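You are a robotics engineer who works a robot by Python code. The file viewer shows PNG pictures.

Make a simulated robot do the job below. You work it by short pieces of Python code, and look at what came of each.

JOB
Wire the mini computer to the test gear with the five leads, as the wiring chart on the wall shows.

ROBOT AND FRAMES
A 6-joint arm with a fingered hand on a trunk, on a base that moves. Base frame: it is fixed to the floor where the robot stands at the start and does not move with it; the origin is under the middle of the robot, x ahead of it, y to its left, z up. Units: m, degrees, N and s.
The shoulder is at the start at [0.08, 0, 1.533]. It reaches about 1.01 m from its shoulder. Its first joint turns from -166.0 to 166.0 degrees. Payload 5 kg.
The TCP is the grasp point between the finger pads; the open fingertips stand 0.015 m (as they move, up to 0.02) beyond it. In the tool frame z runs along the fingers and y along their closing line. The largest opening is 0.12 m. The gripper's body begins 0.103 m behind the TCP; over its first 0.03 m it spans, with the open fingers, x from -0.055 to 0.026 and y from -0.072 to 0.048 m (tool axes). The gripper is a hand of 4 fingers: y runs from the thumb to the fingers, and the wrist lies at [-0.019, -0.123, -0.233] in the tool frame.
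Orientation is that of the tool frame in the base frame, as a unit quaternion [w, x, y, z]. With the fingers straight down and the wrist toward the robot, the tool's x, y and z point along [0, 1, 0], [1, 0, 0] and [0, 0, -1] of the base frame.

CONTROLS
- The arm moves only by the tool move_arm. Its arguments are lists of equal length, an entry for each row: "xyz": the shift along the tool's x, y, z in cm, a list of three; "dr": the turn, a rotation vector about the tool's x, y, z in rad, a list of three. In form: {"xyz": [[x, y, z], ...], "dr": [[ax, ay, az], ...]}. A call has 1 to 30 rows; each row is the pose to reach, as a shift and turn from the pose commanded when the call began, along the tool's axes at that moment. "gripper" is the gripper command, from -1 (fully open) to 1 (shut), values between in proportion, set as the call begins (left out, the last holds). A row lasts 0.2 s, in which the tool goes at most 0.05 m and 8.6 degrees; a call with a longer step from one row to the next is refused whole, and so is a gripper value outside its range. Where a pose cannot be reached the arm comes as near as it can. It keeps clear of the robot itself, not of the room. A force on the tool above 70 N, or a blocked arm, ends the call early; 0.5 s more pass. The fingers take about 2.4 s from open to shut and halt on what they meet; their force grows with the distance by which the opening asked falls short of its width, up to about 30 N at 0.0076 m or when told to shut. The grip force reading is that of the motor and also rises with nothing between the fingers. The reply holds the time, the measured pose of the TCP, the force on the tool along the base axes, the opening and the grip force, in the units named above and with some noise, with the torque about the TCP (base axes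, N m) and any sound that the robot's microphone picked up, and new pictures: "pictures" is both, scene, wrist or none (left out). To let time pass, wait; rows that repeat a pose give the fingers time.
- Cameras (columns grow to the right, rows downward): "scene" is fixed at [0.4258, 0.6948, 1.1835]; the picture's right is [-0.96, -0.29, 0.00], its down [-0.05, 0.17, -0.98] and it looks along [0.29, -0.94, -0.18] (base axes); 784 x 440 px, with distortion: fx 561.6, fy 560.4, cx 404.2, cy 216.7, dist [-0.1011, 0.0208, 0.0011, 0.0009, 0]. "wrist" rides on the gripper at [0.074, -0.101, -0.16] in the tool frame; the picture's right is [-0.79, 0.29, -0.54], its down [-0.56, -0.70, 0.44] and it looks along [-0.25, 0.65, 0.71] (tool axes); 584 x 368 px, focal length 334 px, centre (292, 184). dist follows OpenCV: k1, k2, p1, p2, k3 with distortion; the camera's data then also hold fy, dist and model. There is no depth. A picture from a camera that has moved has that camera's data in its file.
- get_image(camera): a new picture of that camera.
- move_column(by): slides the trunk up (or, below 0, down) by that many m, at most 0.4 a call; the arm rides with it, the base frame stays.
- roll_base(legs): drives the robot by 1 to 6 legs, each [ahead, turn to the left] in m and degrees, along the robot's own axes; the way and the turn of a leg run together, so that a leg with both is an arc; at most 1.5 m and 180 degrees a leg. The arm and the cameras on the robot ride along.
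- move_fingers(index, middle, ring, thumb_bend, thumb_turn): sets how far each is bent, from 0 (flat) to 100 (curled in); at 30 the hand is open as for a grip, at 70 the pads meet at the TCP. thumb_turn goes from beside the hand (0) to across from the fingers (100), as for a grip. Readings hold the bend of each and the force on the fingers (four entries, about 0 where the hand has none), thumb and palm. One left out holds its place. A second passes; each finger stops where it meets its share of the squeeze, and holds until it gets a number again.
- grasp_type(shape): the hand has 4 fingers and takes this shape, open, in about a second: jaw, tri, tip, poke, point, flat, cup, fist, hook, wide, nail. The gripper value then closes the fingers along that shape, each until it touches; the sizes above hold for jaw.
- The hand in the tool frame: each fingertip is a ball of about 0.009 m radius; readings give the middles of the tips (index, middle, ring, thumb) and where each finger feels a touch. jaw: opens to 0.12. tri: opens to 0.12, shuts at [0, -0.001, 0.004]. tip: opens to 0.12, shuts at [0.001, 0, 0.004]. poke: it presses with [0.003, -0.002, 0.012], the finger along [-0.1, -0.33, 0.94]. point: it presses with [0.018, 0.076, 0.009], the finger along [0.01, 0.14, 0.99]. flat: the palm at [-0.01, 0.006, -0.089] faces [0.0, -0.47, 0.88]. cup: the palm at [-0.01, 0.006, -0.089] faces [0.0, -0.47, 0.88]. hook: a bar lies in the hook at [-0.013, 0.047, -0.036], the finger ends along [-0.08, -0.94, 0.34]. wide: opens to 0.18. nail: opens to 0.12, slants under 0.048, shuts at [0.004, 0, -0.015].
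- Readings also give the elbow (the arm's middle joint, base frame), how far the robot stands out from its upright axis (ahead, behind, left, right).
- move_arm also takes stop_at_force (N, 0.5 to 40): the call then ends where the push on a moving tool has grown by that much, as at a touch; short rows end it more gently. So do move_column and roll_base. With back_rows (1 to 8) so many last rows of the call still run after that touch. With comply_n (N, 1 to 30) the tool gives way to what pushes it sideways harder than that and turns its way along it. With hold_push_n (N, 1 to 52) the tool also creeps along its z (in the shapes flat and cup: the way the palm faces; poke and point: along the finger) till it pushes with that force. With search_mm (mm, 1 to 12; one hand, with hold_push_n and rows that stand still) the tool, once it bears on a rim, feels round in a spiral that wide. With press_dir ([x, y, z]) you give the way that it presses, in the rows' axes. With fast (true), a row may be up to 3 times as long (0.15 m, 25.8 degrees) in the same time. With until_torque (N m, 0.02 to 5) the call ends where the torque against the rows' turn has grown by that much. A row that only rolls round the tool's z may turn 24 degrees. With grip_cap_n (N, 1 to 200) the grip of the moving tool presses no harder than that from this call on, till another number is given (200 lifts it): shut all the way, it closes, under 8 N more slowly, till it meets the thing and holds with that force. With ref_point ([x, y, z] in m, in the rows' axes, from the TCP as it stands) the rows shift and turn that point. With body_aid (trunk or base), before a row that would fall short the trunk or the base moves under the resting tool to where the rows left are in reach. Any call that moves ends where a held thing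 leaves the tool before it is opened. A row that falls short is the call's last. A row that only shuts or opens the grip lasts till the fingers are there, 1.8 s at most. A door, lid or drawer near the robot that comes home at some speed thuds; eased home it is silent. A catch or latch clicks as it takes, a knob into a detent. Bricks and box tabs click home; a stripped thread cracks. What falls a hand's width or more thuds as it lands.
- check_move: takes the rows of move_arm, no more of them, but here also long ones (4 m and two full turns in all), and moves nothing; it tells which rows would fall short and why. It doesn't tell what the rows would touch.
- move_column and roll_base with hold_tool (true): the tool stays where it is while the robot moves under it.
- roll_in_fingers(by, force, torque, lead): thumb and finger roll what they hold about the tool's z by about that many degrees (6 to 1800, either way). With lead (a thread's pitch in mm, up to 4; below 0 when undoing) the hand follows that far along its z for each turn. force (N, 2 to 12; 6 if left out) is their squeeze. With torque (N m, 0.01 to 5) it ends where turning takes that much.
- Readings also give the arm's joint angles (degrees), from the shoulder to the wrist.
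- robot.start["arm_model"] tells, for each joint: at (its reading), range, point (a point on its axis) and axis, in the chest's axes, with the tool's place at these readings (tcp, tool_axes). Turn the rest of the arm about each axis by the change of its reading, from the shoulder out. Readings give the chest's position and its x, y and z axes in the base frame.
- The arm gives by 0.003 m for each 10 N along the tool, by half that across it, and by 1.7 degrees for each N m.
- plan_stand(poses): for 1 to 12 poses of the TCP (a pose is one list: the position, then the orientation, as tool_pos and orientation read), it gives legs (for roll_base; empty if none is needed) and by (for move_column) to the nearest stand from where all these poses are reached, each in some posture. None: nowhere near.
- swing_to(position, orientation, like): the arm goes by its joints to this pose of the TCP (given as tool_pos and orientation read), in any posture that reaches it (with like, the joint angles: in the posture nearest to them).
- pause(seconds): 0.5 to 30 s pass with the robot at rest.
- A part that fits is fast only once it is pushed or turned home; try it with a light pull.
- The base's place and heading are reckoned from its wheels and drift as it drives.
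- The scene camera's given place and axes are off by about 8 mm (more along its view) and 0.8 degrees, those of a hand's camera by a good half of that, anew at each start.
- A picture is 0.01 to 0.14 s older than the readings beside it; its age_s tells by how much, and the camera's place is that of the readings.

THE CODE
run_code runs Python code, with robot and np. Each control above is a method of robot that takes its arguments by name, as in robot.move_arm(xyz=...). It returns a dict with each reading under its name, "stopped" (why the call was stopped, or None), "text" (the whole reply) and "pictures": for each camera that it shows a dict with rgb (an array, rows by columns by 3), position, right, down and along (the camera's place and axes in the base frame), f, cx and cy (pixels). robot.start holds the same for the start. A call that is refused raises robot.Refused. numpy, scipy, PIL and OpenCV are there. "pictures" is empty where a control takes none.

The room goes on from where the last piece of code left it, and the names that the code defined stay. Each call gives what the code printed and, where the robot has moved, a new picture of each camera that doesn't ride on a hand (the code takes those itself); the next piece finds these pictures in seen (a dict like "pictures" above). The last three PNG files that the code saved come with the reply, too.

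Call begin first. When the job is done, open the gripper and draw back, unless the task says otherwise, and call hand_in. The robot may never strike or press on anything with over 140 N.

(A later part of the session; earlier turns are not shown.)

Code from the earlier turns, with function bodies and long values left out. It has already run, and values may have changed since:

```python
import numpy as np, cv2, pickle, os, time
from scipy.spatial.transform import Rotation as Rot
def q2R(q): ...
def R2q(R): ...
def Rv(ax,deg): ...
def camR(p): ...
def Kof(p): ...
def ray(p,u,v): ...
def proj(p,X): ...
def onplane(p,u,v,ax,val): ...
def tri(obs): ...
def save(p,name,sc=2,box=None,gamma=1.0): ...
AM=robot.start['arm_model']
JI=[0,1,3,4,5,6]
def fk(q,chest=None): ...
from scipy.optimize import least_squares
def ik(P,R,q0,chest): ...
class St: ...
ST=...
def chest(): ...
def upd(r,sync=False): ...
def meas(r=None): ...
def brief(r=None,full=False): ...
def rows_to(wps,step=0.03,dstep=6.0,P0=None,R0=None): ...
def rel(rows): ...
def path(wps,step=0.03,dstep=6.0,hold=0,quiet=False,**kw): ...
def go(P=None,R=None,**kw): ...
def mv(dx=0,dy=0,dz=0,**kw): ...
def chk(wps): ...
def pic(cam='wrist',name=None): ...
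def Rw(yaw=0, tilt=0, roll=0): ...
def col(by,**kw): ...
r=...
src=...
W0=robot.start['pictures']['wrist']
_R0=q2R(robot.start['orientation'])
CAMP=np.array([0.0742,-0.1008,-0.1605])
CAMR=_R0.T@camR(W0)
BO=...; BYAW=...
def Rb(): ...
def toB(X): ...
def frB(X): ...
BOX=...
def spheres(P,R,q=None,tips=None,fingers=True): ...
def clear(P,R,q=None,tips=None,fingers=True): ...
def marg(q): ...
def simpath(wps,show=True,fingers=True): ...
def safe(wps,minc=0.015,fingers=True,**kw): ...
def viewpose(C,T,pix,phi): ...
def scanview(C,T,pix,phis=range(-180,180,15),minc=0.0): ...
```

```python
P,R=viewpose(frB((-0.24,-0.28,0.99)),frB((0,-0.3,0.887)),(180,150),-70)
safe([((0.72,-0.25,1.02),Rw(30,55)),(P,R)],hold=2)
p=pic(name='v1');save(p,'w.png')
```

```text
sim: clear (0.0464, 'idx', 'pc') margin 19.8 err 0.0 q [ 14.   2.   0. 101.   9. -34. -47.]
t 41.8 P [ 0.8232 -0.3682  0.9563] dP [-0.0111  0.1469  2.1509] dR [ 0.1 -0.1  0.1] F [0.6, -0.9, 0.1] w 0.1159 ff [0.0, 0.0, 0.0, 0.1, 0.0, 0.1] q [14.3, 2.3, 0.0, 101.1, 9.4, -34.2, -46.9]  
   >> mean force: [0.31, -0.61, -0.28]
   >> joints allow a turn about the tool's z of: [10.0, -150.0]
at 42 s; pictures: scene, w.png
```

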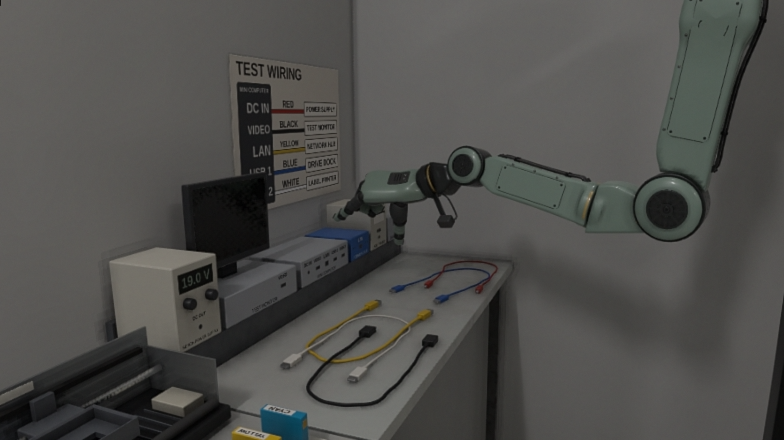

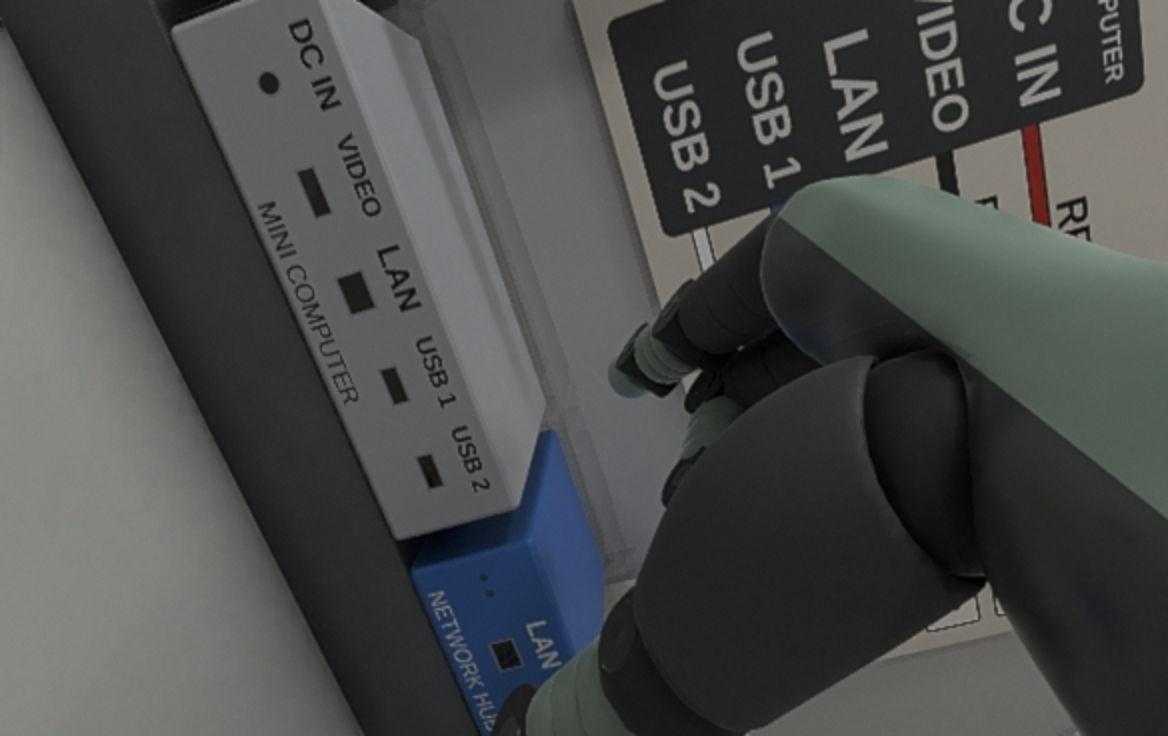

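```python
def apic(name=None,n=3):
    ps=[robot.get_image(camera='wrist')['pictures']['wrist'] for i in range(n-1)]
    p=pic(name=name); ps.append(dict(p))
    a=np.mean([x['rgb'].astype(float) for x in ps],0); p['rgb']=a.round().astype(np.uint8)
    p['poss']=np.array([x['position'] for x in ps])
    return p
def mosaic(ps,name,cols=2,sc=1.3,gamma=0.8):
    ims=[p['rgb'] if isinstance(p,dict) else p for p in ps]
    h=max(i.shape[0] for i in ims);w=max(i.shape[1] for i in ims)
    rows=(len(ims)+cols-1)//cols;M=np.zeros((rows*h,cols*w,3),np.uint8)
    for k,i in enumerate(ims): M[k//cols*h:k//cols*h+i.shape[0],k%cols*w:k%cols*w+i.shape[1]]=i
    save(M,name,sc,gamma=gamma)
V=[]
for nm,C,T,pix,phi in [('v2',(-0.20,-0.30,0.94),(0,-0.3,0.887),(130,150),-75),('v3',(-0.24,-0.13,0.97),(0,-0.15,0.887),(170,150),-70),('v4',(-0.27,0.02,0.99),(0,0.0,0.887),(170,150),-70),('v5',(-0.27,-0.47,0.98),(0,-0.55,0.887),(170,170),-75)]:
    P,R=viewpose(frB(C),frB(T),pix,phi)
    try:
        safe([(P,R)],hold=3)
    except RuntimeError as e: print(nm,e);continue
    V.append(apic(nm)); print(V[-1]['poss'])
mosaic(V,'m.png')
```

```text
sim: clear (0.0513, 'thumb', 'pc') margin 51.9 err 0.0 q [ 16.   5.   0.  87.  54. -13. -97.]
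t 43.3 P [ 0.8715 -0.3769  0.9635] dP [-0.2057  0.4483  1.0378] dR [ 0.2 -0.1  0.1] F [-0.4, -0.2, 0.4] w 0.1159 ff [0.0, 0.1, 0.1, 0.0, 0.1, 0.1] q [15.6, 5.2, 0.0, 87.6, 55.3, -12.9, -97.6]  
   >> mean force: [0.26, -0.12, -0.04]
   >> joints allow a turn about the tool's z of: [10.0, -160.0]
[[ 0.6909 -0.2848  0.9427]
 [ 0.6909 -0.2848  0.9427]
 [ 0.6909 -0.2848  0.9427]]
sim: clear (0.05, 'idx', 'pc') margin 47.3 err 0.0 q [ -8.  -0.   0. 100. -35. -30.  -1.]
t 45.5 P [ 0.8369 -0.2194  0.9538] dP [1.4052 1.0077 1.1491] dR [ 0.  -0.1  0.3] F [-0.4, 0.0, 1.3] w 0.1159 ff [0.0, 0.0, 0.0, 0.0, 0.1, 0.0] q [-8.2, -0.1, 0.0, 99.5, -35.2, -29.4, -1.1]  
   >> mean force: [-0.26, 0.51, -0.5]
   >> joints allow a turn about the tool's z of: [0.0, 0.0]
[[ 0.6645 -0.1145  0.9711]
 [ 0.6645 -0.1145  0.9711]
 [ 0.6645 -0.1145  0.9711]]
sim: clear (0.0326, 'idx', 'ps') margin 46.6 err 0.0 q [-30.   4.   0.  99. -54. -48.  18.]
t 47.4 P [ 0.8176 -0.067   0.9676] dP [1.2225 0.0014 0.8354] dR [ 0.1 -0.2 -0.2] F [0.0, -0.6, 1.2] w 0.1159 ff [0.1, 0.0, 0.0, 0.1, 0.1, 0.0] q [-30.2, 3.8, 0.0, 98.6, -54.0, -48.2, 18.3]  
   >> mean force: [-0.38, -0.09, -0.05]
   >> joints allow a turn about the tool's z of: [140.0, -190.0]
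[[0.644  0.0381 0.9908]
 [0.644  0.0381 0.9908]
 [0.644  0.0381 0.9908]]
sim: clear (0.0456, 'idx', 'prn') margin 39.1 err 0.0 q [ 39.   7.   0.  93.  43. -32. -85.]
t 51.9 P [ 0.7683 -0.5785  0.9756] dP [1.2807 0.6851 2.5221] dR [-0.2  0.1  0.1] F [-0.3, 0.3, -0.1] w 0.1159 ff [0.0, 0.0, 0.0, 0.1, 0.0, 0.0] q [39.0, 6.8, 0.0, 93.6, 43.2, -31.8, -84.8]  
   >> mean force: [0.11, -0.44, -0.09]
   >> joints allow a turn about the tool's z of: [20.0, -140.0]
[[ 0.6108 -0.4502  0.9818]
 [ 0.6108 -0.4502  0.9818]
 [ 0.6108 -0.4502  0.9818]]
at 52 s; pictures: scene, m.png
```

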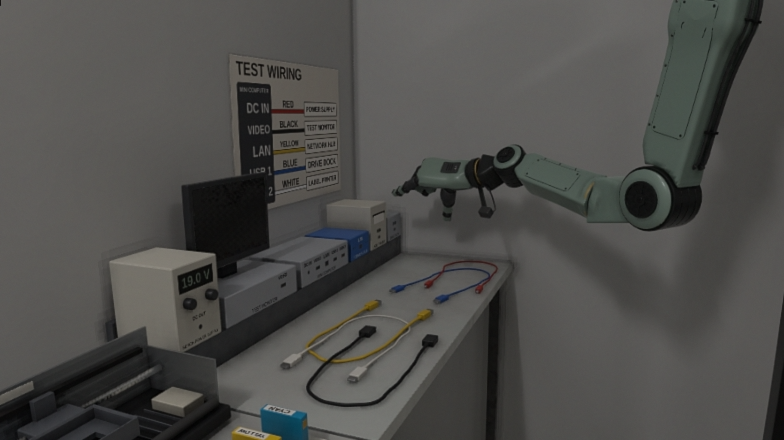

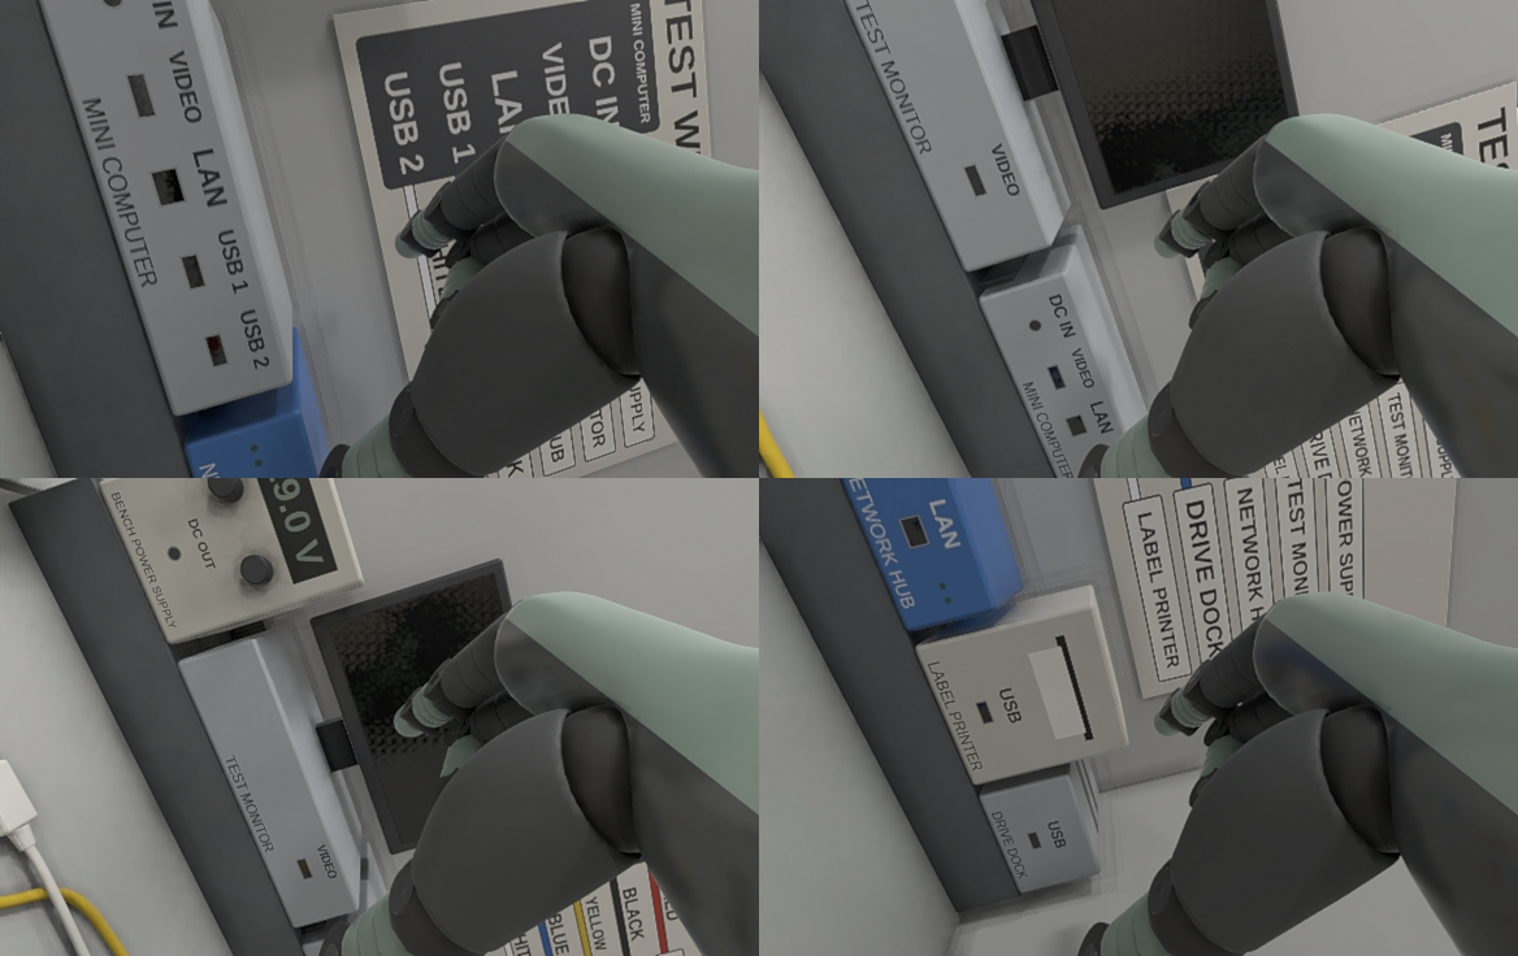

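```python
def overview(T,R,dist,pix=(200,170)):
    a=R@CAMR@np.array([(pix[0]-292)/334.4,(pix[1]-184)/334.4,1]);a/=np.linalg.norm(a)
    return np.array(T)-a*dist-R@CAMP,R
V=[]
safe([((0.72,-0.42,1.0),Rw(45,35))])
for nm,T,R,d in [('t1',(0.70,-0.44,0.815),Rw(45,0),0.30),('t2',(0.74,-0.41,0.815),Rw(90,10),0.27),('t3',(0.73,-0.25,0.815),Rw(60,0),0.29),('t4',(0.70,-0.13,0.815),Rw(60,0),0.29),('t5',(0.76,0.0,0.815),Rw(60,0),0.30),('t6',(0.72,-0.18,0.815),Rw(0,10),0.30)]:
    P,R=overview(T,R,d); print(nm,P)
    try:
        safe([(P,R)],hold=3)
    except RuntimeError as e: print(nm,e);continue
    V.append(apic(nm))
mosaic(V[:4],'m.png');mosaic(V[4:],'m2.png')
```

```text
sim: clear (0.0535, 'idx', 'prn') margin 32.8 err 0.0 q [ 36.   5.   0. 114.  24. -75.  21.]
t 55.3 P [ 0.7206 -0.421   1.0008] dP [ 0.6 -1.   0.8] dR [ 0.   0.1 -0.2] F [1.7, 0.4, -0.8] w 0.1159 ff [0.1, 0.0, 0.0, 0.0, 0.1, 0.0] q [35.8, 4.7, 0.0, 114.3, 23.6, -75.7, 21.7]  
   >> joints allow a turn about the tool's z of: [70.0, -120.0]
t1 [ 0.5973 -0.4385  0.8985]
sim: clear (0.0725, 'idx', 'table') margin 28.4 err 0.0 q [ 29.  -7.   0. 118.  -8. -75.  12.]
t 57.1 P [ 0.5984 -0.4405  0.9008] dP [ 1.1241 -2.0304  2.2998] dR [-0.1  0.1  0. ] F [0.3, -0.8, 0.0] w 0.1159 ff [0.1, 0.0, 0.1, 0.1, 0.1, 0.0] q [29.2, -6.7, 0.0, 118.1, -8.0, -75.1, 12.2]  
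   >> mean force: [-0.2, 0.01, -0.26]
   >> joints allow a turn about the tool's z of: [80.0, -100.0]
t2 [ 0.6837 -0.491   0.8607]
sim: clear (0.0348, 'idx', 'table') margin 33.0 err 0.0 q [ 44.  16.   0.  84.  33. -79. -44.]
t 59.5 P [ 0.6845 -0.491   0.8604] dP [ 0.7672 -0.0092 -0.331 ] dR [-0.1 -0.   0.2] F [0.1, -1.0, -0.4] w 0.1159 ff [0.1, 0.1, 0.0, 0.0, 0.0, 0.0] q [43.6, 15.7, 0.0, 83.5, 32.8, -79.6, -43.8]  
   >> mean force: [0.41, -0.16, 0.41]
   >> joints allow a turn about the tool's z of: [170.0, -70.0]
t3 [ 0.6354 -0.2781  0.8904]
sim: clear (0.0393, 'idx', 'table') margin 26.6 err 0.0 q [  4. -11.   0. 120. -14. -75.  22.]
t 61.9 P [ 0.6354 -0.2804  0.8926] dP [ 0.0261 -2.3063  2.2331] dR [ 0.2 -0.3  0.4] F [-0.4, -0.5, 0.7] w 0.1159 ff [0.1, 0.1, 0.0, 0.1, 0.0, 0.0] q [5.1, -10.9, 0.0, 120.7, -13.1, -75.0, 21.0]  
   >> mean force: [-0.15, 0.07, 0.02]
   >> joints allow a turn about the tool's z of: [70.0, -110.0]
t4 [ 0.6054 -0.1581  0.8904]
sim: clear (0.0644, 'idx', 'table') margin 24.3 err 0.0 q [-20. -13.   0. 123. -26. -83.  44.]
t 63.6 P [ 0.6051 -0.16    0.8908] dP [-0.2739 -1.9063  0.4331] dR [0.  0.2 0.2] F [-0.6, 0.2, 0.3] w 0.1159 ff [0.0, 0.0, 0.0, 0.0, 0.0, 0.1] q [-19.7, -13.7, 0.0, 123.1, -26.0, -83.0, 43.6]  
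   >> mean force: [-0.31, 0.33, -0.11]
   >> joints allow a turn about the tool's z of: [50.0, -120.0]
t5 [ 0.6604 -0.0251  0.8985]
sim: clear (0.0664, 'idx', 'table') margin 23.0 err 0.0 q [-37.   2.   0. 109. -33. -92.  57.]
t 65.3 P [ 0.6608 -0.0224  0.8984] dP [ 0.42    2.7087 -0.1002] dR [0.  0.2 0.2] F [0.0, -0.7, 0.1] w 0.1159 ff [0.1, 0.0, 0.0, 0.0, 0.0, 0.0] q [-37.2, 2.1, 0.0, 108.8, -32.6, -92.3, 57.1]  
   >> mean force: [-0.07, 0.11, 0.31]
   >> joints allow a turn about the tool's z of: [40.0, -150.0]
t6 [ 0.635  -0.1063  0.8848]
sim: clear (0.0589, 'idx', 'table') margin 0.8 err 0.0 q [ -34.    5.    0.  102.  -40. -114.  110.]
t 68.2 P [ 0.6347 -0.1071  0.8863] dP [-0.3327 -0.8191  1.4937] dR [-0.   0.1  0.2] F [0.3, -0.5, 1.3] w 0.1159 ff [0.0, 0.0, 0.0, 0.1, 0.1, 0.1] q [-34.2, 4.7, 0.0, 102.1, -40.0, -114.5, 109.7]  
   >> mean force: [0.0, -0.09, -0.34]
   >> joints allow a turn about the tool's z of: [0.0, -70.0]
at 68 s; pictures: scene, m.png, m2.png
```

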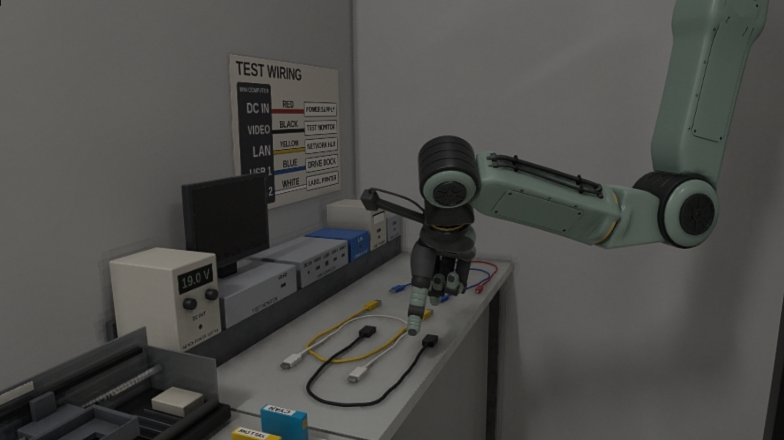

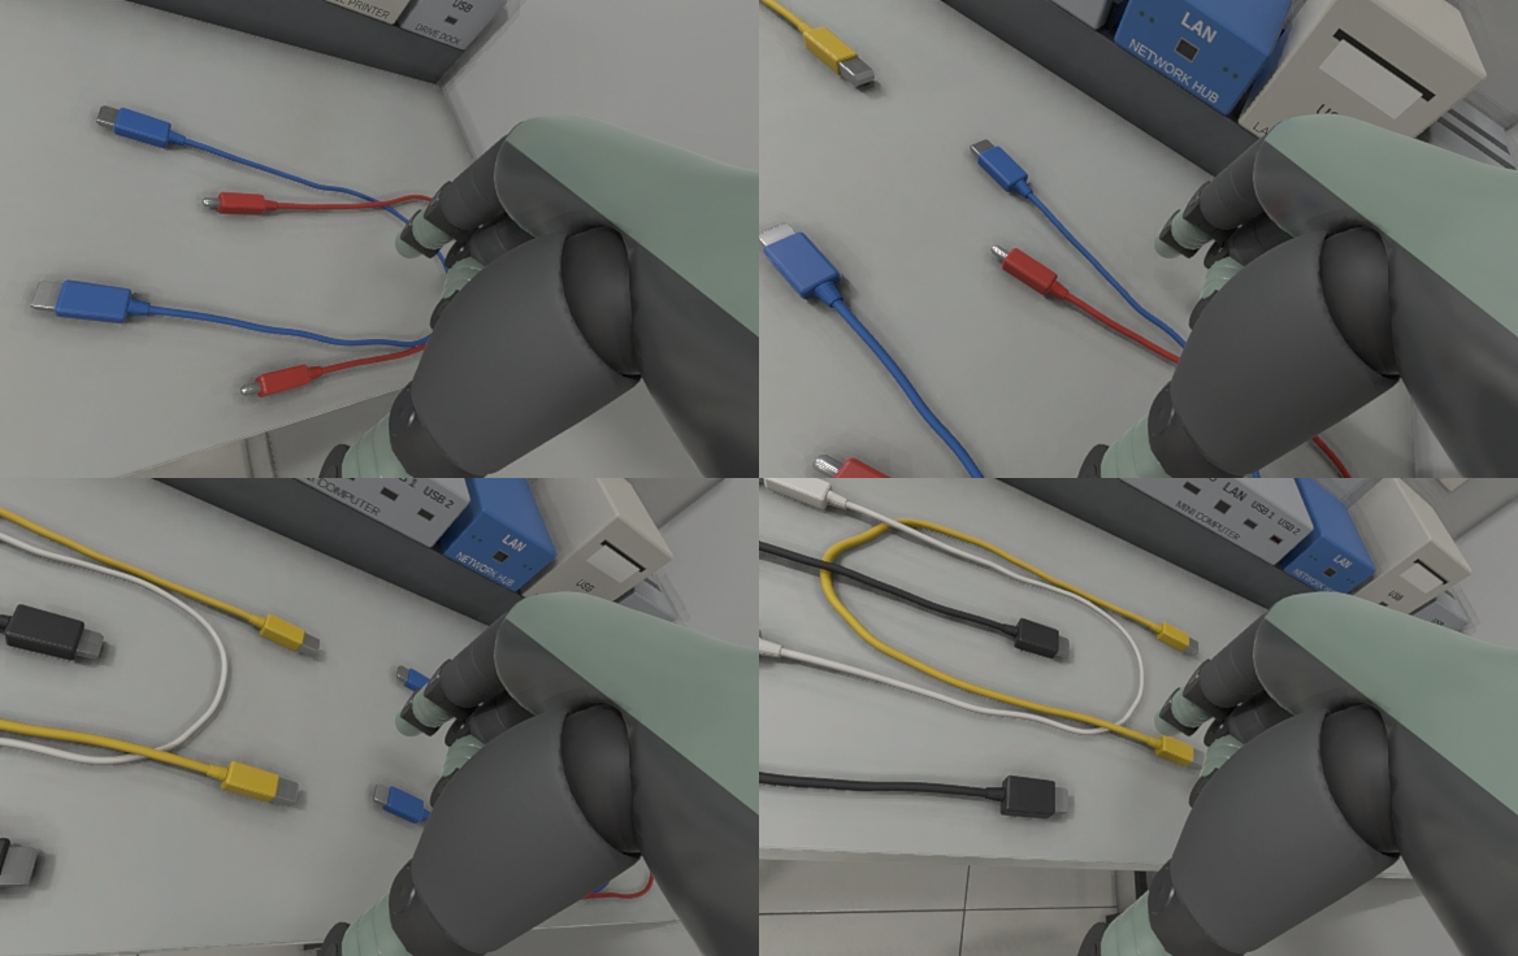

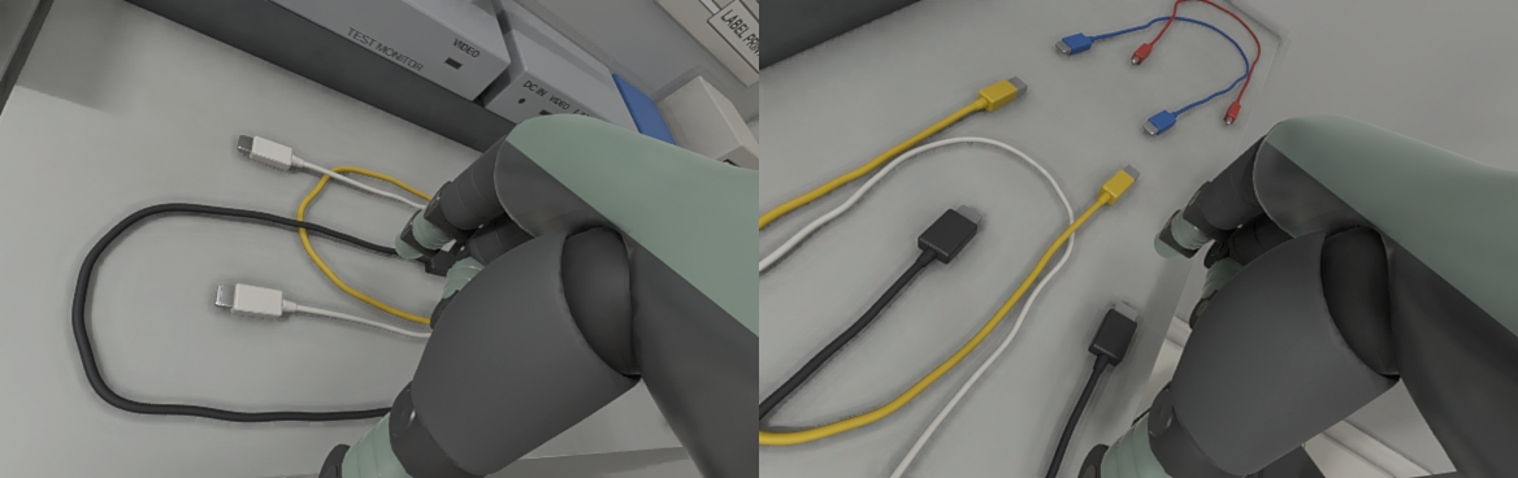

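```python
for k,p in ST.pics.items():
    if isinstance(k,str): print(k,(p['R'].T@(p['position']-p['P'])-CAMP)*1000,np.degrees(Rot.from_matrix(p['R'].T@camR(p)@CAMR.T).as_rotvec()))
V=[]
safe([((0.70,-0.15,0.95),Rw(0,35))])
for nm,B,R in [('c1',(-0.09,-0.25,0.90),Rw(BYAW,40)),('c2',(-0.09,-0.37,0.89),Rw(BYAW,55)),('c3',(-0.09,-0.50,0.90),Rw(BYAW,40)),('c4',(-0.11,-0.60,0.89),Rw(BYAW+20,50)),('c5',(-0.13,-0.36,0.89),Rw(50,45)),('c6',(-0.12,-0.33,0.90),Rw(95,10,-35)),('c7',(-0.11,-0.12,0.90),Rw(40,45)),('c8',(-0.11,0.0,0.90),Rw(10,50))]:
    try:
        safe([(frB(B),R)],hold=3)
    except RuntimeError as e: print(nm,e);continue
    V.append(apic(nm))
mosaic(V[:4],'m.png');mosaic(V[4:],'m2.png')
```

```text
a1 [-0.8469 -0.5823  0.1661] [ 0.0431 -0.2343  0.1536]
a2 [ 0.3327  0.9339 -0.3929] [ 0.0397 -0.1913  0.0562]
v1 [ 0.2296 -0.019  -0.1825] [ 0.0955 -0.1291  0.0169]
v2 [-0.8412  0.9446 -1.2986] [ 0.0811 -0.0675  0.1394]
v3 [-1.4644 -0.1521  0.6774] [ 0.0791 -0.0171  0.1349]
v4 [-1.1381 -1.4319 -0.5336] [0.1057 0.0859 0.117 ]
v5 [-0.1015 -0.4992  0.6455] [ 0.0972 -0.0407  0.1685]
t1 [ 0.9554 -1.3805  1.8925] [ 0.0682 -0.0287  0.1082]
t2 [ 0.1378  1.1539 -1.8756] [ 0.1784 -0.0079  0.1795]
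t3 [ 0.1582 -0.7165 -0.0238] [-0.0185 -0.1768  0.1921]
t4 [-0.0301 -0.2486 -1.0784] [ 0.1418 -0.1146  0.0978]
t5 [-1.9545 -0.9917 -1.875 ] [ 0.1204 -0.0237  0.1414]
t6 [-0.4311 -0.9619  0.2379] [ 0.0274 -0.2597  0.2369]
sim: clear (0.0809, 'idx', 'table') margin 6.0 err 0.0 q [-30.  -1.   0. 111. -49. -96. 117.]
t 69.6 P [ 0.7014 -0.1485  0.9493] dP [ 1.4  1.5 -0.7] dR [0.  0.3 0.4] F [-0.3, 0.1, 0.0] w 0.1159 ff [0.1, 0.0, 0.1, 0.1, 0.0, 0.0] q [-30.3, -0.7, 0.0, 111.4, -48.3, -96.2, 116.8]  
   >> joints allow a turn about the tool's z of: [40.0, -50.0]
sim: clear (0.0753, 'idx', 'table') margin 24.0 err 0.0 q [-14.   7.   0.  91. -48. -76. 122.]
t 71.3 P [ 0.8031 -0.2432  0.902 ] dP [-1.6801 -0.0871  2.    ] dR [ 0.2 -0.   0.2] F [0.9, -0.2, 1.3] w 0.1159 ff [0.0, 0.0, 0.0, 0.0, 0.0, 0.0] q [-14.4, 7.1, 0.0, 91.7, -47.2, -76.1, 121.3]  
   >> mean force: [0.89, -0.45, -0.56]
   >> joints allow a turn about the tool's z of: [70.0, -70.0]
sim: clear (0.0608, 'knR2', 'table') margin 42.1 err 0.0 q [  2.   0.   0.  90. -52. -49. 130.]
t 73.0 P [ 0.7966 -0.3629  0.8902] dP [ 0.1907 -0.0794  0.2   ] dR [0.  0.1 0.3] F [-0.1, 0.7, -0.2] w 0.1159 ff [0.0, 0.0, 0.1, 0.0, 0.0, 0.0] q [1.8, -0.1, 0.0, 90.2, -52.0, -48.5, 129.6]  
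   >> mean force: [0.0, -0.05, -0.25]
   >> joints allow a turn about the tool's z of: [100.0, -40.0]
sim: clear (0.0673, 'knR2', 'table') margin 52.4 err 0.0 q [ 19.   8.   0.  90. -31. -55.  94.]
t 74.7 P [ 0.7893 -0.4924  0.8998] dP [ 1.959   0.1039 -0.2   ] dR [ 0.1 -0.1  0.5] F [-0.1, 0.1, -0.3] w 0.1159 ff [0.1, 0.0, 0.0, 0.1, 0.0, 0.0] q [19.1, 8.2, 0.0, 90.0, -30.1, -54.2, 93.3]  
   >> mean force: [-0.16, -0.16, -0.39]
   >> joints allow a turn about the tool's z of: [110.0, -40.0]
sim: clear (0.0409, 'knR', 'side') margin 57.9 err 0.0 q [ 43.  11.   0.  79.  27. -35.  32.]
t 76.4 P [ 0.7615 -0.5898  0.8917] dP [1.0859 1.0652 1.7   ] dR [0.  0.3 0.4] F [-0.2, 0.3, 0.4] w 0.1159 ff [0.0, 0.0, 0.1, 0.1, 0.1, 0.0] q [43.0, 11.4, 0.0, 79.2, 26.4, -36.0, 31.8]  
   >> mean force: [0.08, -0.15, 0.01]
   >> joints allow a turn about the tool's z of: [130.0, -10.0]
sim: clear (0.0656, 'idx', 'table') margin 52.2 err 0.0 q [ 30.   1.   0.  95.  38. -53.  11.]
t 79.1 P [ 0.7581 -0.3496  0.8917] dP [0.8957 0.4547 1.7   ] dR [-0.   0.4  0.4] F [-1.2, -0.9, 0.1] w 0.1159 ff [0.0, 0.0, 0.0, 0.0, 0.1, 0.0] q [30.4, 1.1, 0.0, 94.7, 38.0, -53.4, 10.9]  
   >> mean force: [0.03, 0.36, 0.12]
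   >> joints allow a turn about the tool's z of: [120.0, -120.0]
sim: clear (0.0368, 'thumb', 'table') margin 52.6 err 0.0 q [ 30.  -0.   0.  91.  66. -49. -64.]
t 81.7 P [ 0.7703 -0.3198  0.9009] dP [1.0273 1.0254 0.9   ] dR [-0.1  0.1  0.1] F [0.6, -0.3, -0.4] w 0.1159 ff [0.0, 0.0, 0.0, 0.0, 0.1, 0.0] q [29.6, 0.0, 0.0, 91.4, 65.0, -48.9, -63.4]  
   >> mean force: [-0.18, 0.1, -0.02]
   >> joints allow a turn about the tool's z of: [30.0, -140.0]
sim: clear (0.0395, 'thumb', 'table') margin 45.8 err 0.0 q [-13.  -3.   0. 101. -20. -45.  83.]
t 84.6 P [ 0.7944 -0.1127  0.8991] dP [ 0.5028 -0.6655 -0.9   ] dR [ 0.3 -0.1  0. ] F [0.1, 0.1, 0.3] w 0.1159 ff [0.0, 0.0, 0.1, 0.0, 0.0, 0.1] q [-12.9, -3.3, 0.0, 100.9, -19.4, -44.9, 82.8]  
   >> mean force: [-0.18, -0.18, -0.15]
   >> joints allow a turn about the tool's z of: [120.0, -20.0]
sim: clear (0.023, 'thumb', 'printer') margin 28.9 err 0.0 q [-41.  13.   0.  79. -58. -76. 143.]
t 86.5 P [0.8013 0.008  0.8993] dP [-0.968   0.3268 -0.7   ] dR [-0.2  0.2  0.2] F [-0.8, -0.5, 1.4] w 0.1159 ff [0.1, 0.1, 0.1, 0.1, 0.1, 0.1] q [-41.4, 12.6, 0.0, 79.0, -57.5, -76.2, 142.5]  
   >> mean force: [-0.21, 0.47, -0.56]
   >> joints allow a turn about the tool's z of: [50.0, -90.0]
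at 87 s; pictures: scene, m.png, m2.png
```

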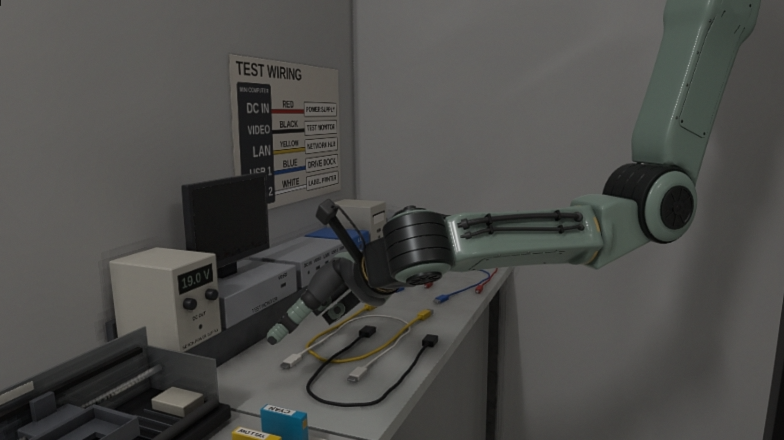

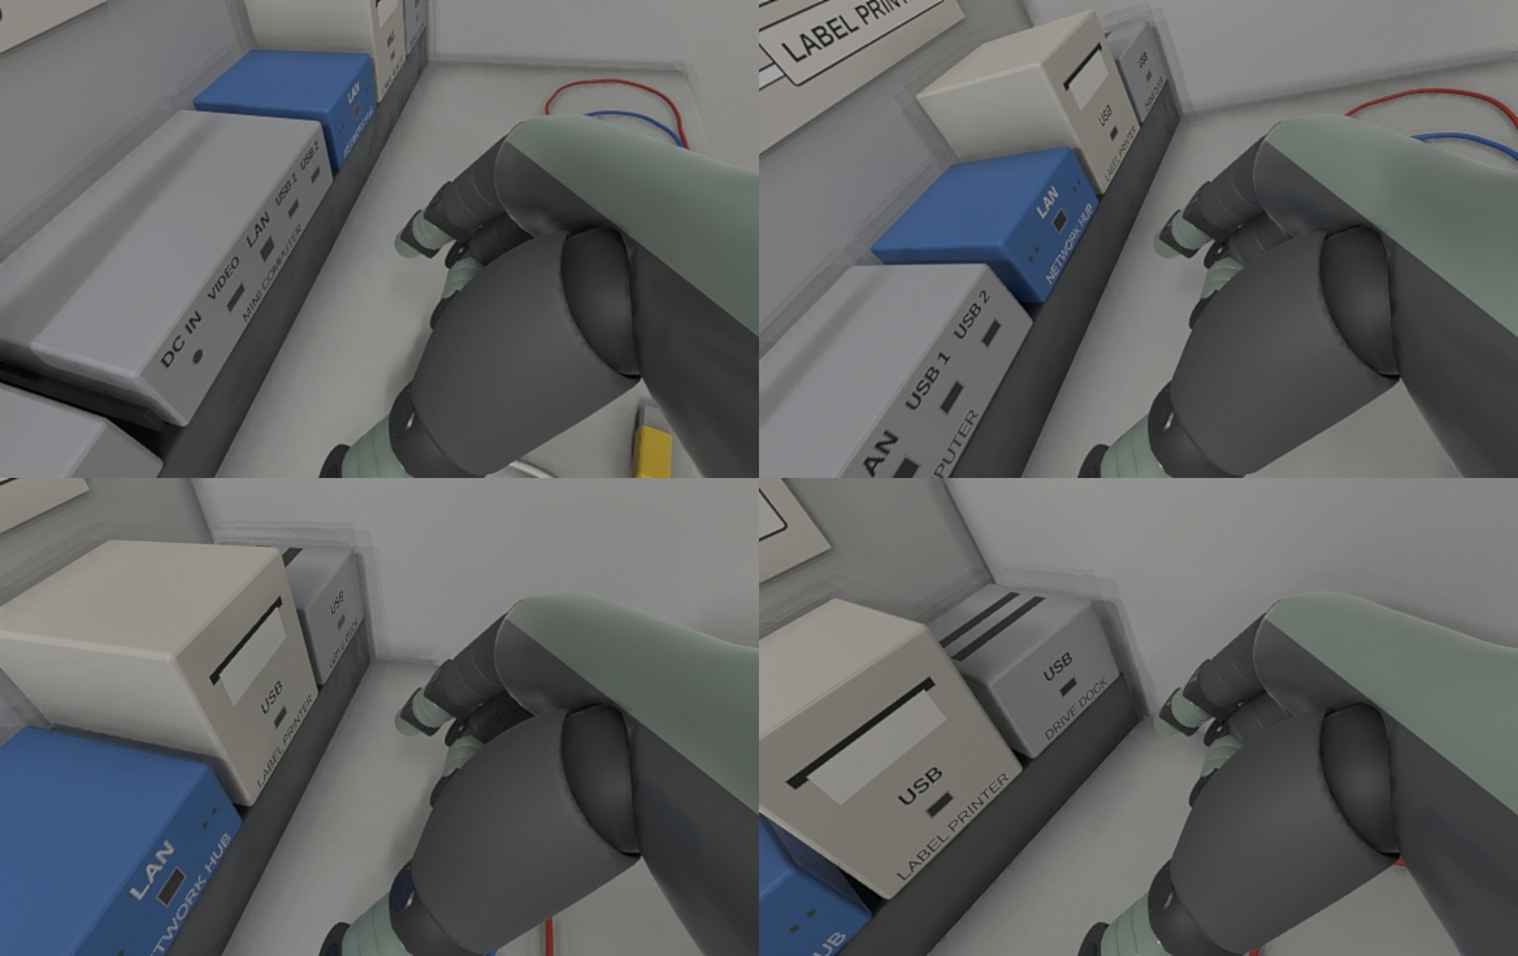

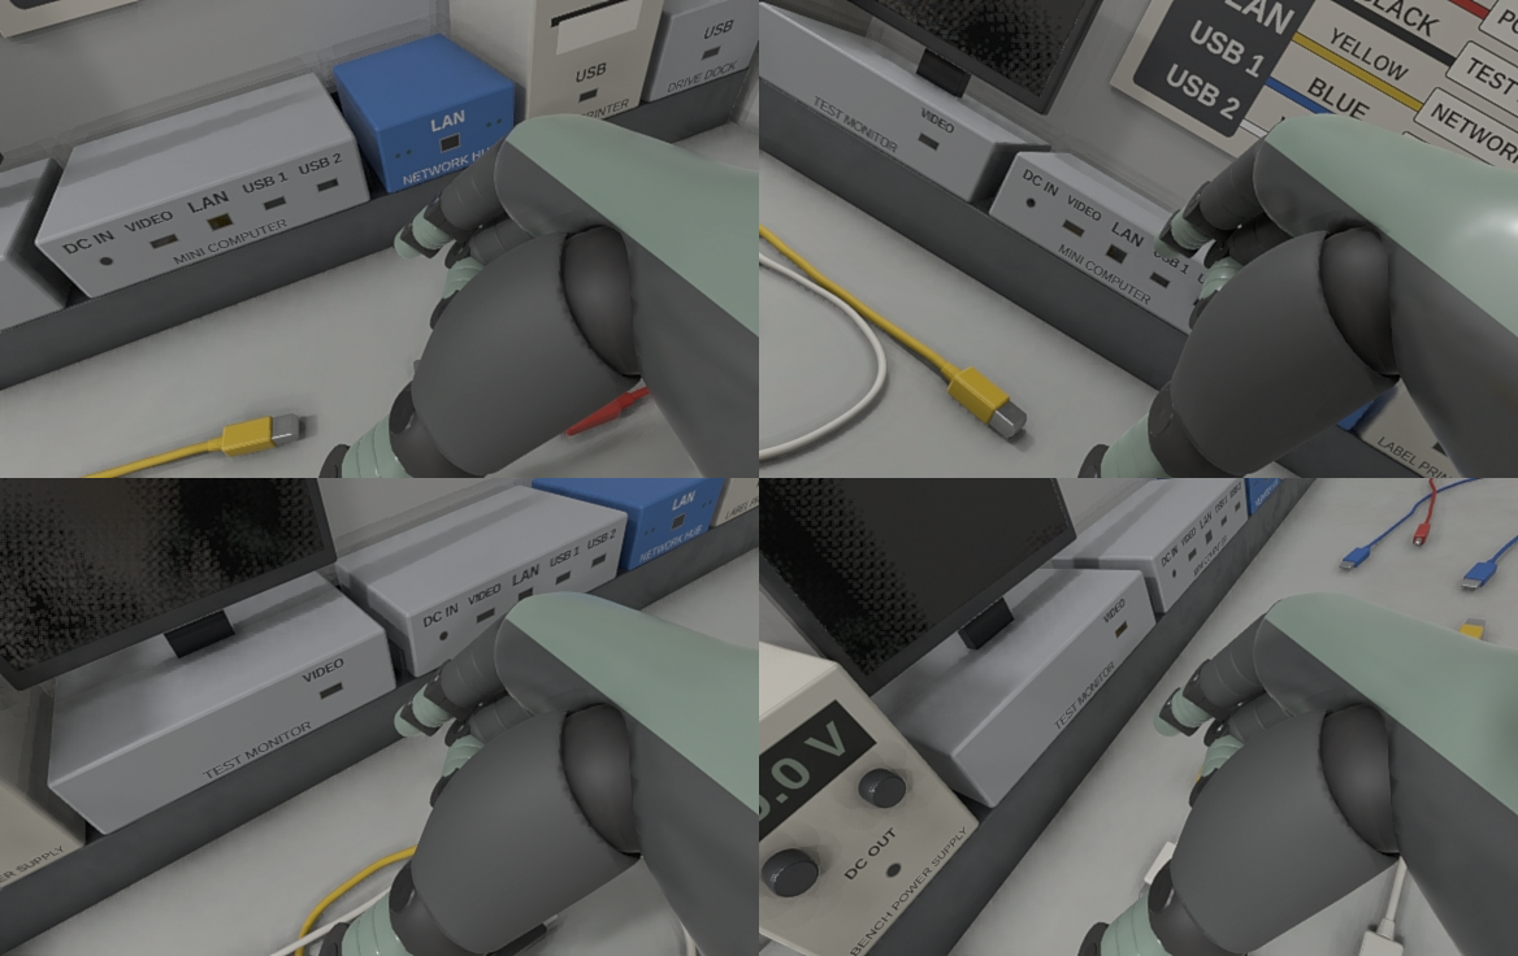

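```python
def mo(u,v): return ((u+.5)/1.3-.5)%584,((v+.5)/1.3-.5)%368
man={
'v1':{k:(u/2,v/2) for k,(u,v) in dict(dc=(268,83),vid=(313,192),lan=(356,292),u1=(394,385),u2=(430,470),hub=(507,654)).items()},
'v2':dict(vid=mo(141,96),lan=mo(169,187),u1=mo(193,271),u2=mo(217,350)),
'v3':dict(mon=mo(976,180),dc=mo(1035,325),vid=mo(1057,377),lan=mo(1076,426)),
'v4':dict(ps=mo(174,553),mon=mo(304,868)),
'v5':dict(hub=mo(914,531),prn=mo(985,712),dock=mo(1035,840)),
't1':dict(dock=mo(451,20)),'t2':dict(hub=mo(1186,49)),'t3':dict(u1=mo(389,492),u2=mo(426,515),hub=mo(501,556)),
't4':dict(vid=mo(1191,488),lan=mo(1221,506),u1=mo(1250,523),u2=mo(1275,539),hub=mo(1329,572)),
't5':dict(mon=mo(455,64),dc=mo(522,101)),
'c1':dict(dc=mo(198,356),vid=mo(236,297),lan=mo(267,249),u1=mo(293,208),u2=mo(315,174),hub=mo(357,110)),
'c2':dict(u1=mo(952,397),u2=mo(991,333),hub=mo(1060,220),prn=mo(1114,133),dock=mo(1149,76)),
'c3':dict(hub=mo(172,886),prn=mo(280,719),dock=mo(341,622)),
'c4':dict(prn=mo(939,804),dock=mo(1068,687)),
'c5':dict(dc=mo(106,261),vid=mo(163,241),lan=mo(220,222),u1=mo(274,203),u2=mo(327,184),hub=mo(450,142),prn=mo(588,95),dock=mo(711,52)),
'c6':dict(mon=mo(928,142),dc=mo(1031,202),vid=mo(1073,228),lan=mo(1116,253),u1=mo(1159,279)),
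'c7':dict(mon=mo(331,690),dc=mo(443,635),vid=mo(485,615),u1=mo(563,577),u2=mo(599,560),hub=mo(679,522)),
'c8':dict(ps=mo(894,870),mon=mo(1121,629),dc=mo(1174,573),vid=mo(1192,555),lan=mo(1208,537),u1=mo(1224,521),u2=mo(1237,506)),
}
SK=['ps','mon','dc','vid','lan','u1','u2','hub','prn','dock']
X0={}
for s in SK:
    X0[s],e=tri([(ST.pics[v],*man[v][s]) for v in man if s in man[v]]);print(s,X0[s],(e*1000).round(1))
obs=[(v,s,*man[v][s]) for v in man for s in man[v]]
def corr(p,x):
    q=dict(p);Rc=camR(p);q['position']=p['position']+Rc@x[:3];Rn=Rc@Rot.from_rotvec(x[3:6]).as_matrix()
    q['right'],q['down'],q['along']=Rn.T; q['f']=p['f']*(1+x[6]);q['cx']=p['cx']+x[7];q['cy']=p['cy']+x[8];q['dist']=np.array([x[9],0,0,0,0]);return q
def BA(obs,X0,pri):
    ks=list(X0)
    def f(x):
        cams={v:corr(ST.pics[v],x[:10]) for v in set(o[0] for o in obs)};X=dict(zip(ks,x[10:].reshape(-1,3)))
        return np.r_[np.concatenate([proj(cams[v],X[s])[0]-(u,w) for v,s,u,w in obs])/0.4,(x[:10]-np.r_[np.zeros(7),-.5,-.5,0])/pri]
    s=least_squares(f,np.r_[np.zeros(10),np.concatenate([X0[k] for k in ks])],x_scale='jac',loss='soft_l1')
    cov=np.linalg.inv(s.jac.T@s.jac)
    return s.x[:10],dict(zip(ks,s.x[10:].reshape(-1,3))),s.fun[:-10].reshape(-1,2)*0.4,np.sqrt(np.diag(cov))[:10]
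for pri in (np.r_[[.005]*3,[.01]*3,1e-5,1e-2,1e-2,1e-5],np.r_[[.005]*3,[.01]*3,.02,3,3,.05]):
    x,X,res,sd=BA(obs,X0,pri);print(x,sd,res.std())
    for k in X: print(k,X[k])
for v in man: print(v,np.array([r for o,r in zip(obs,res) if o[0]==v]).mean(0))
```

```text
ps [0.9203 0.0738 0.8877] [2.2 2.2]
mon [ 0.8936 -0.14    0.8939] [1.1 2.9 3.3 1.6 2.3 3. ]
dc [ 0.8862 -0.2231  0.8951] [1.9 4.  2.9 4.5 3.5 2.6 0.2 1.9]
vid [ 0.8848 -0.2584  0.8941] [1.6 1.3 4.8 2.8 3.6 4.1 2.5 1.2 1.1]
lan [ 0.8829 -0.2941  0.8939] [1.4 1.1 5.4 3.2 3.4 3.6 2.  1.3]
u1 [ 0.8804 -0.3284  0.8948] [3.4 3.1 3.7 2.4 2.2 5.8 2.2 3.5 3.  0.8]
u2 [ 0.8775 -0.3636  0.8951] [3.7 4.  2.2 1.7 2.1 5.7 1.6 3.2 0.9]
hub [ 0.8694 -0.4473  0.896 ] [5.3 3.3 1.4 3.1 1.5 2.  4.4 4.7 1.6 3.2]
prn [ 0.8626 -0.5495  0.8947] [4.  2.5 3.2 3.3 4.1]
dock [ 0.8557 -0.6507  0.8944] [3.9 1.6 2.3 2.  3.1 4.3]
[-0.0014 -0.0022  0.0076  0.0042  0.0021  0.0034  0.     -0.5003 -0.4999  0.    ] [0.0005 0.0004 0.0003 0.0012 0.0016 0.0011 0.     0.01   0.01   0.    ] 0.9237760689696547
ps [0.9117 0.0703 0.8952]
mon [ 0.8963 -0.1399  0.8949]
dc [ 0.8881 -0.224   0.8957]
vid [ 0.886  -0.2587  0.8956]
lan [ 0.8836 -0.2935  0.8956]
u1 [ 0.8807 -0.3283  0.896 ]
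u2 [ 0.878  -0.363   0.8961]
hub [ 0.8713 -0.4483  0.8958]
prn [ 0.8643 -0.5515  0.8955]
dock [ 0.8555 -0.6491  0.8959]
[-0.0019 -0.002   0.0067  0.0057  0.0007  0.0037  0.0025 -1.6666 -0.784   0.0063] [0.0005 0.0004 0.0011 0.0033 0.0031 0.0011 0.0042 1.0765 1.1215 0.0053] 0.9316546991839533
ps [0.9117 0.0703 0.8951]
mon [ 0.8962 -0.1399  0.8949]
dc [ 0.8881 -0.224   0.8956]
vid [ 0.8858 -0.2586  0.8955]
lan [ 0.8834 -0.2935  0.8956]
u1 [ 0.8806 -0.3283  0.8958]
u2 [ 0.8779 -0.3631  0.8959]
hub [ 0.8714 -0.4482  0.8957]
prn [ 0.8643 -0.5514  0.8955]
dock [ 0.8562 -0.6495  0.8955]
v1 [ 0.5255 -0.1677]
v2 [-0.1838  0.0478]
v3 [ 0.2349 -0.1748]
v4 [0.1616 0.39  ]
v5 [-0.0903 -0.4998]
t1 [ 0.8409 -0.725 ]
t2 [0.4607 0.1855]
t3 [-0.8214  1.5858]
t4 [0.6235 0.7298]
t5 [-1.6061 -0.8021]
c1 [-0.6512 -0.1837]
c2 [1.1871 0.0578]
c3 [-2.4274 -1.2438]
c4 [-0.0526  0.1659]
c5 [0.3021 1.9037]
c6 [-1.3246  0.0363]
c7 [-0.0984 -0.7721]
c8 [ 0.0107 -0.2973]
at 87 s; pictures: none, as the robot has not moved
```

```python
for i in range(6):
    r=robot.pause(seconds=0.5);upd(r);p=pic()
    P,R,_=fk(r['joint angles'],chest())
    print(r['tool_pos'],r['orientation'],p['position'],p['along'],r['joint angles'],P,r['chest position'])
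print(ST.P,R2q(ST.R))
print(robot.get_image(camera='wrist')['text'])
print(os.listdir('.'))
```

```text
[0.8013, 0.0081, 0.8991] [-0.037, 0.904, 0.082, 0.418] [0.7096 0.0948 1.0599] [ 0.4924 -0.5751 -0.6534] [-41.4, 12.6, 0.0, 79.0, -57.4, -76.1, 142.4] [0.8018 0.0077 0.8995] [0.1464, -0.1915, 1.4533]
[0.8014, 0.0082, 0.899] [-0.037, 0.904, 0.082, 0.418] [0.7096 0.0949 1.0598] [ 0.4924 -0.5751 -0.6534] [-41.4, 12.6, 0.0, 79.0, -57.4, -76.1, 142.4] [0.8019 0.0077 0.8995] [0.1465, -0.1914, 1.4533]
[0.8014, 0.0083, 0.899] [-0.037, 0.904, 0.082, 0.418] [0.7096 0.0949 1.0598] [ 0.4924 -0.5751 -0.6533] [-41.4, 12.6, 0.0, 79.0, -57.4, -76.1, 142.4] [0.8019 0.0078 0.8995] [0.1465, -0.1913, 1.4533]
[0.8014, 0.0083, 0.899] [-0.037, 0.904, 0.082, 0.418] [0.7096 0.0949 1.0598] [ 0.4925 -0.5751 -0.6533] [-41.4, 12.6, 0.0, 79.0, -57.4, -76.1, 142.4] [0.8019 0.0078 0.8995] [0.1465, -0.1913, 1.4533]
[0.8014, 0.0083, 0.899] [-0.037, 0.904, 0.082, 0.418] [0.7096 0.095  1.0598] [ 0.4925 -0.5751 -0.6533] [-41.4, 12.6, 0.0, 79.0, -57.4, -76.1, 142.4] [0.8022 0.0083 0.8987] [0.1468, -0.1908, 1.4525]
[0.8014, 0.0083, 0.899] [-0.037, 0.904, 0.082, 0.418] [0.7096 0.095  1.0598] [ 0.4924 -0.5751 -0.6533] [-41.4, 12.6, 0.0, 79.0, -57.4, -76.1, 142.4] [0.8023 0.0083 0.8987] [0.1469, -0.1908, 1.4525]
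[0.8023 0.0077 0.9   ] [-0.03683360850073493, 0.9028590122851735, 0.07898992833716553, 0.4210100716628344]
taken
['now.json', '.link', 'm2.png', '.new', '.mark', 's.png', 'w.png', '.shown', 'lib0.py', 'lib2.py', 'printed.txt', 'pics', 'lib1.py', 'm.png']
at 90 s; pictures: scene
```

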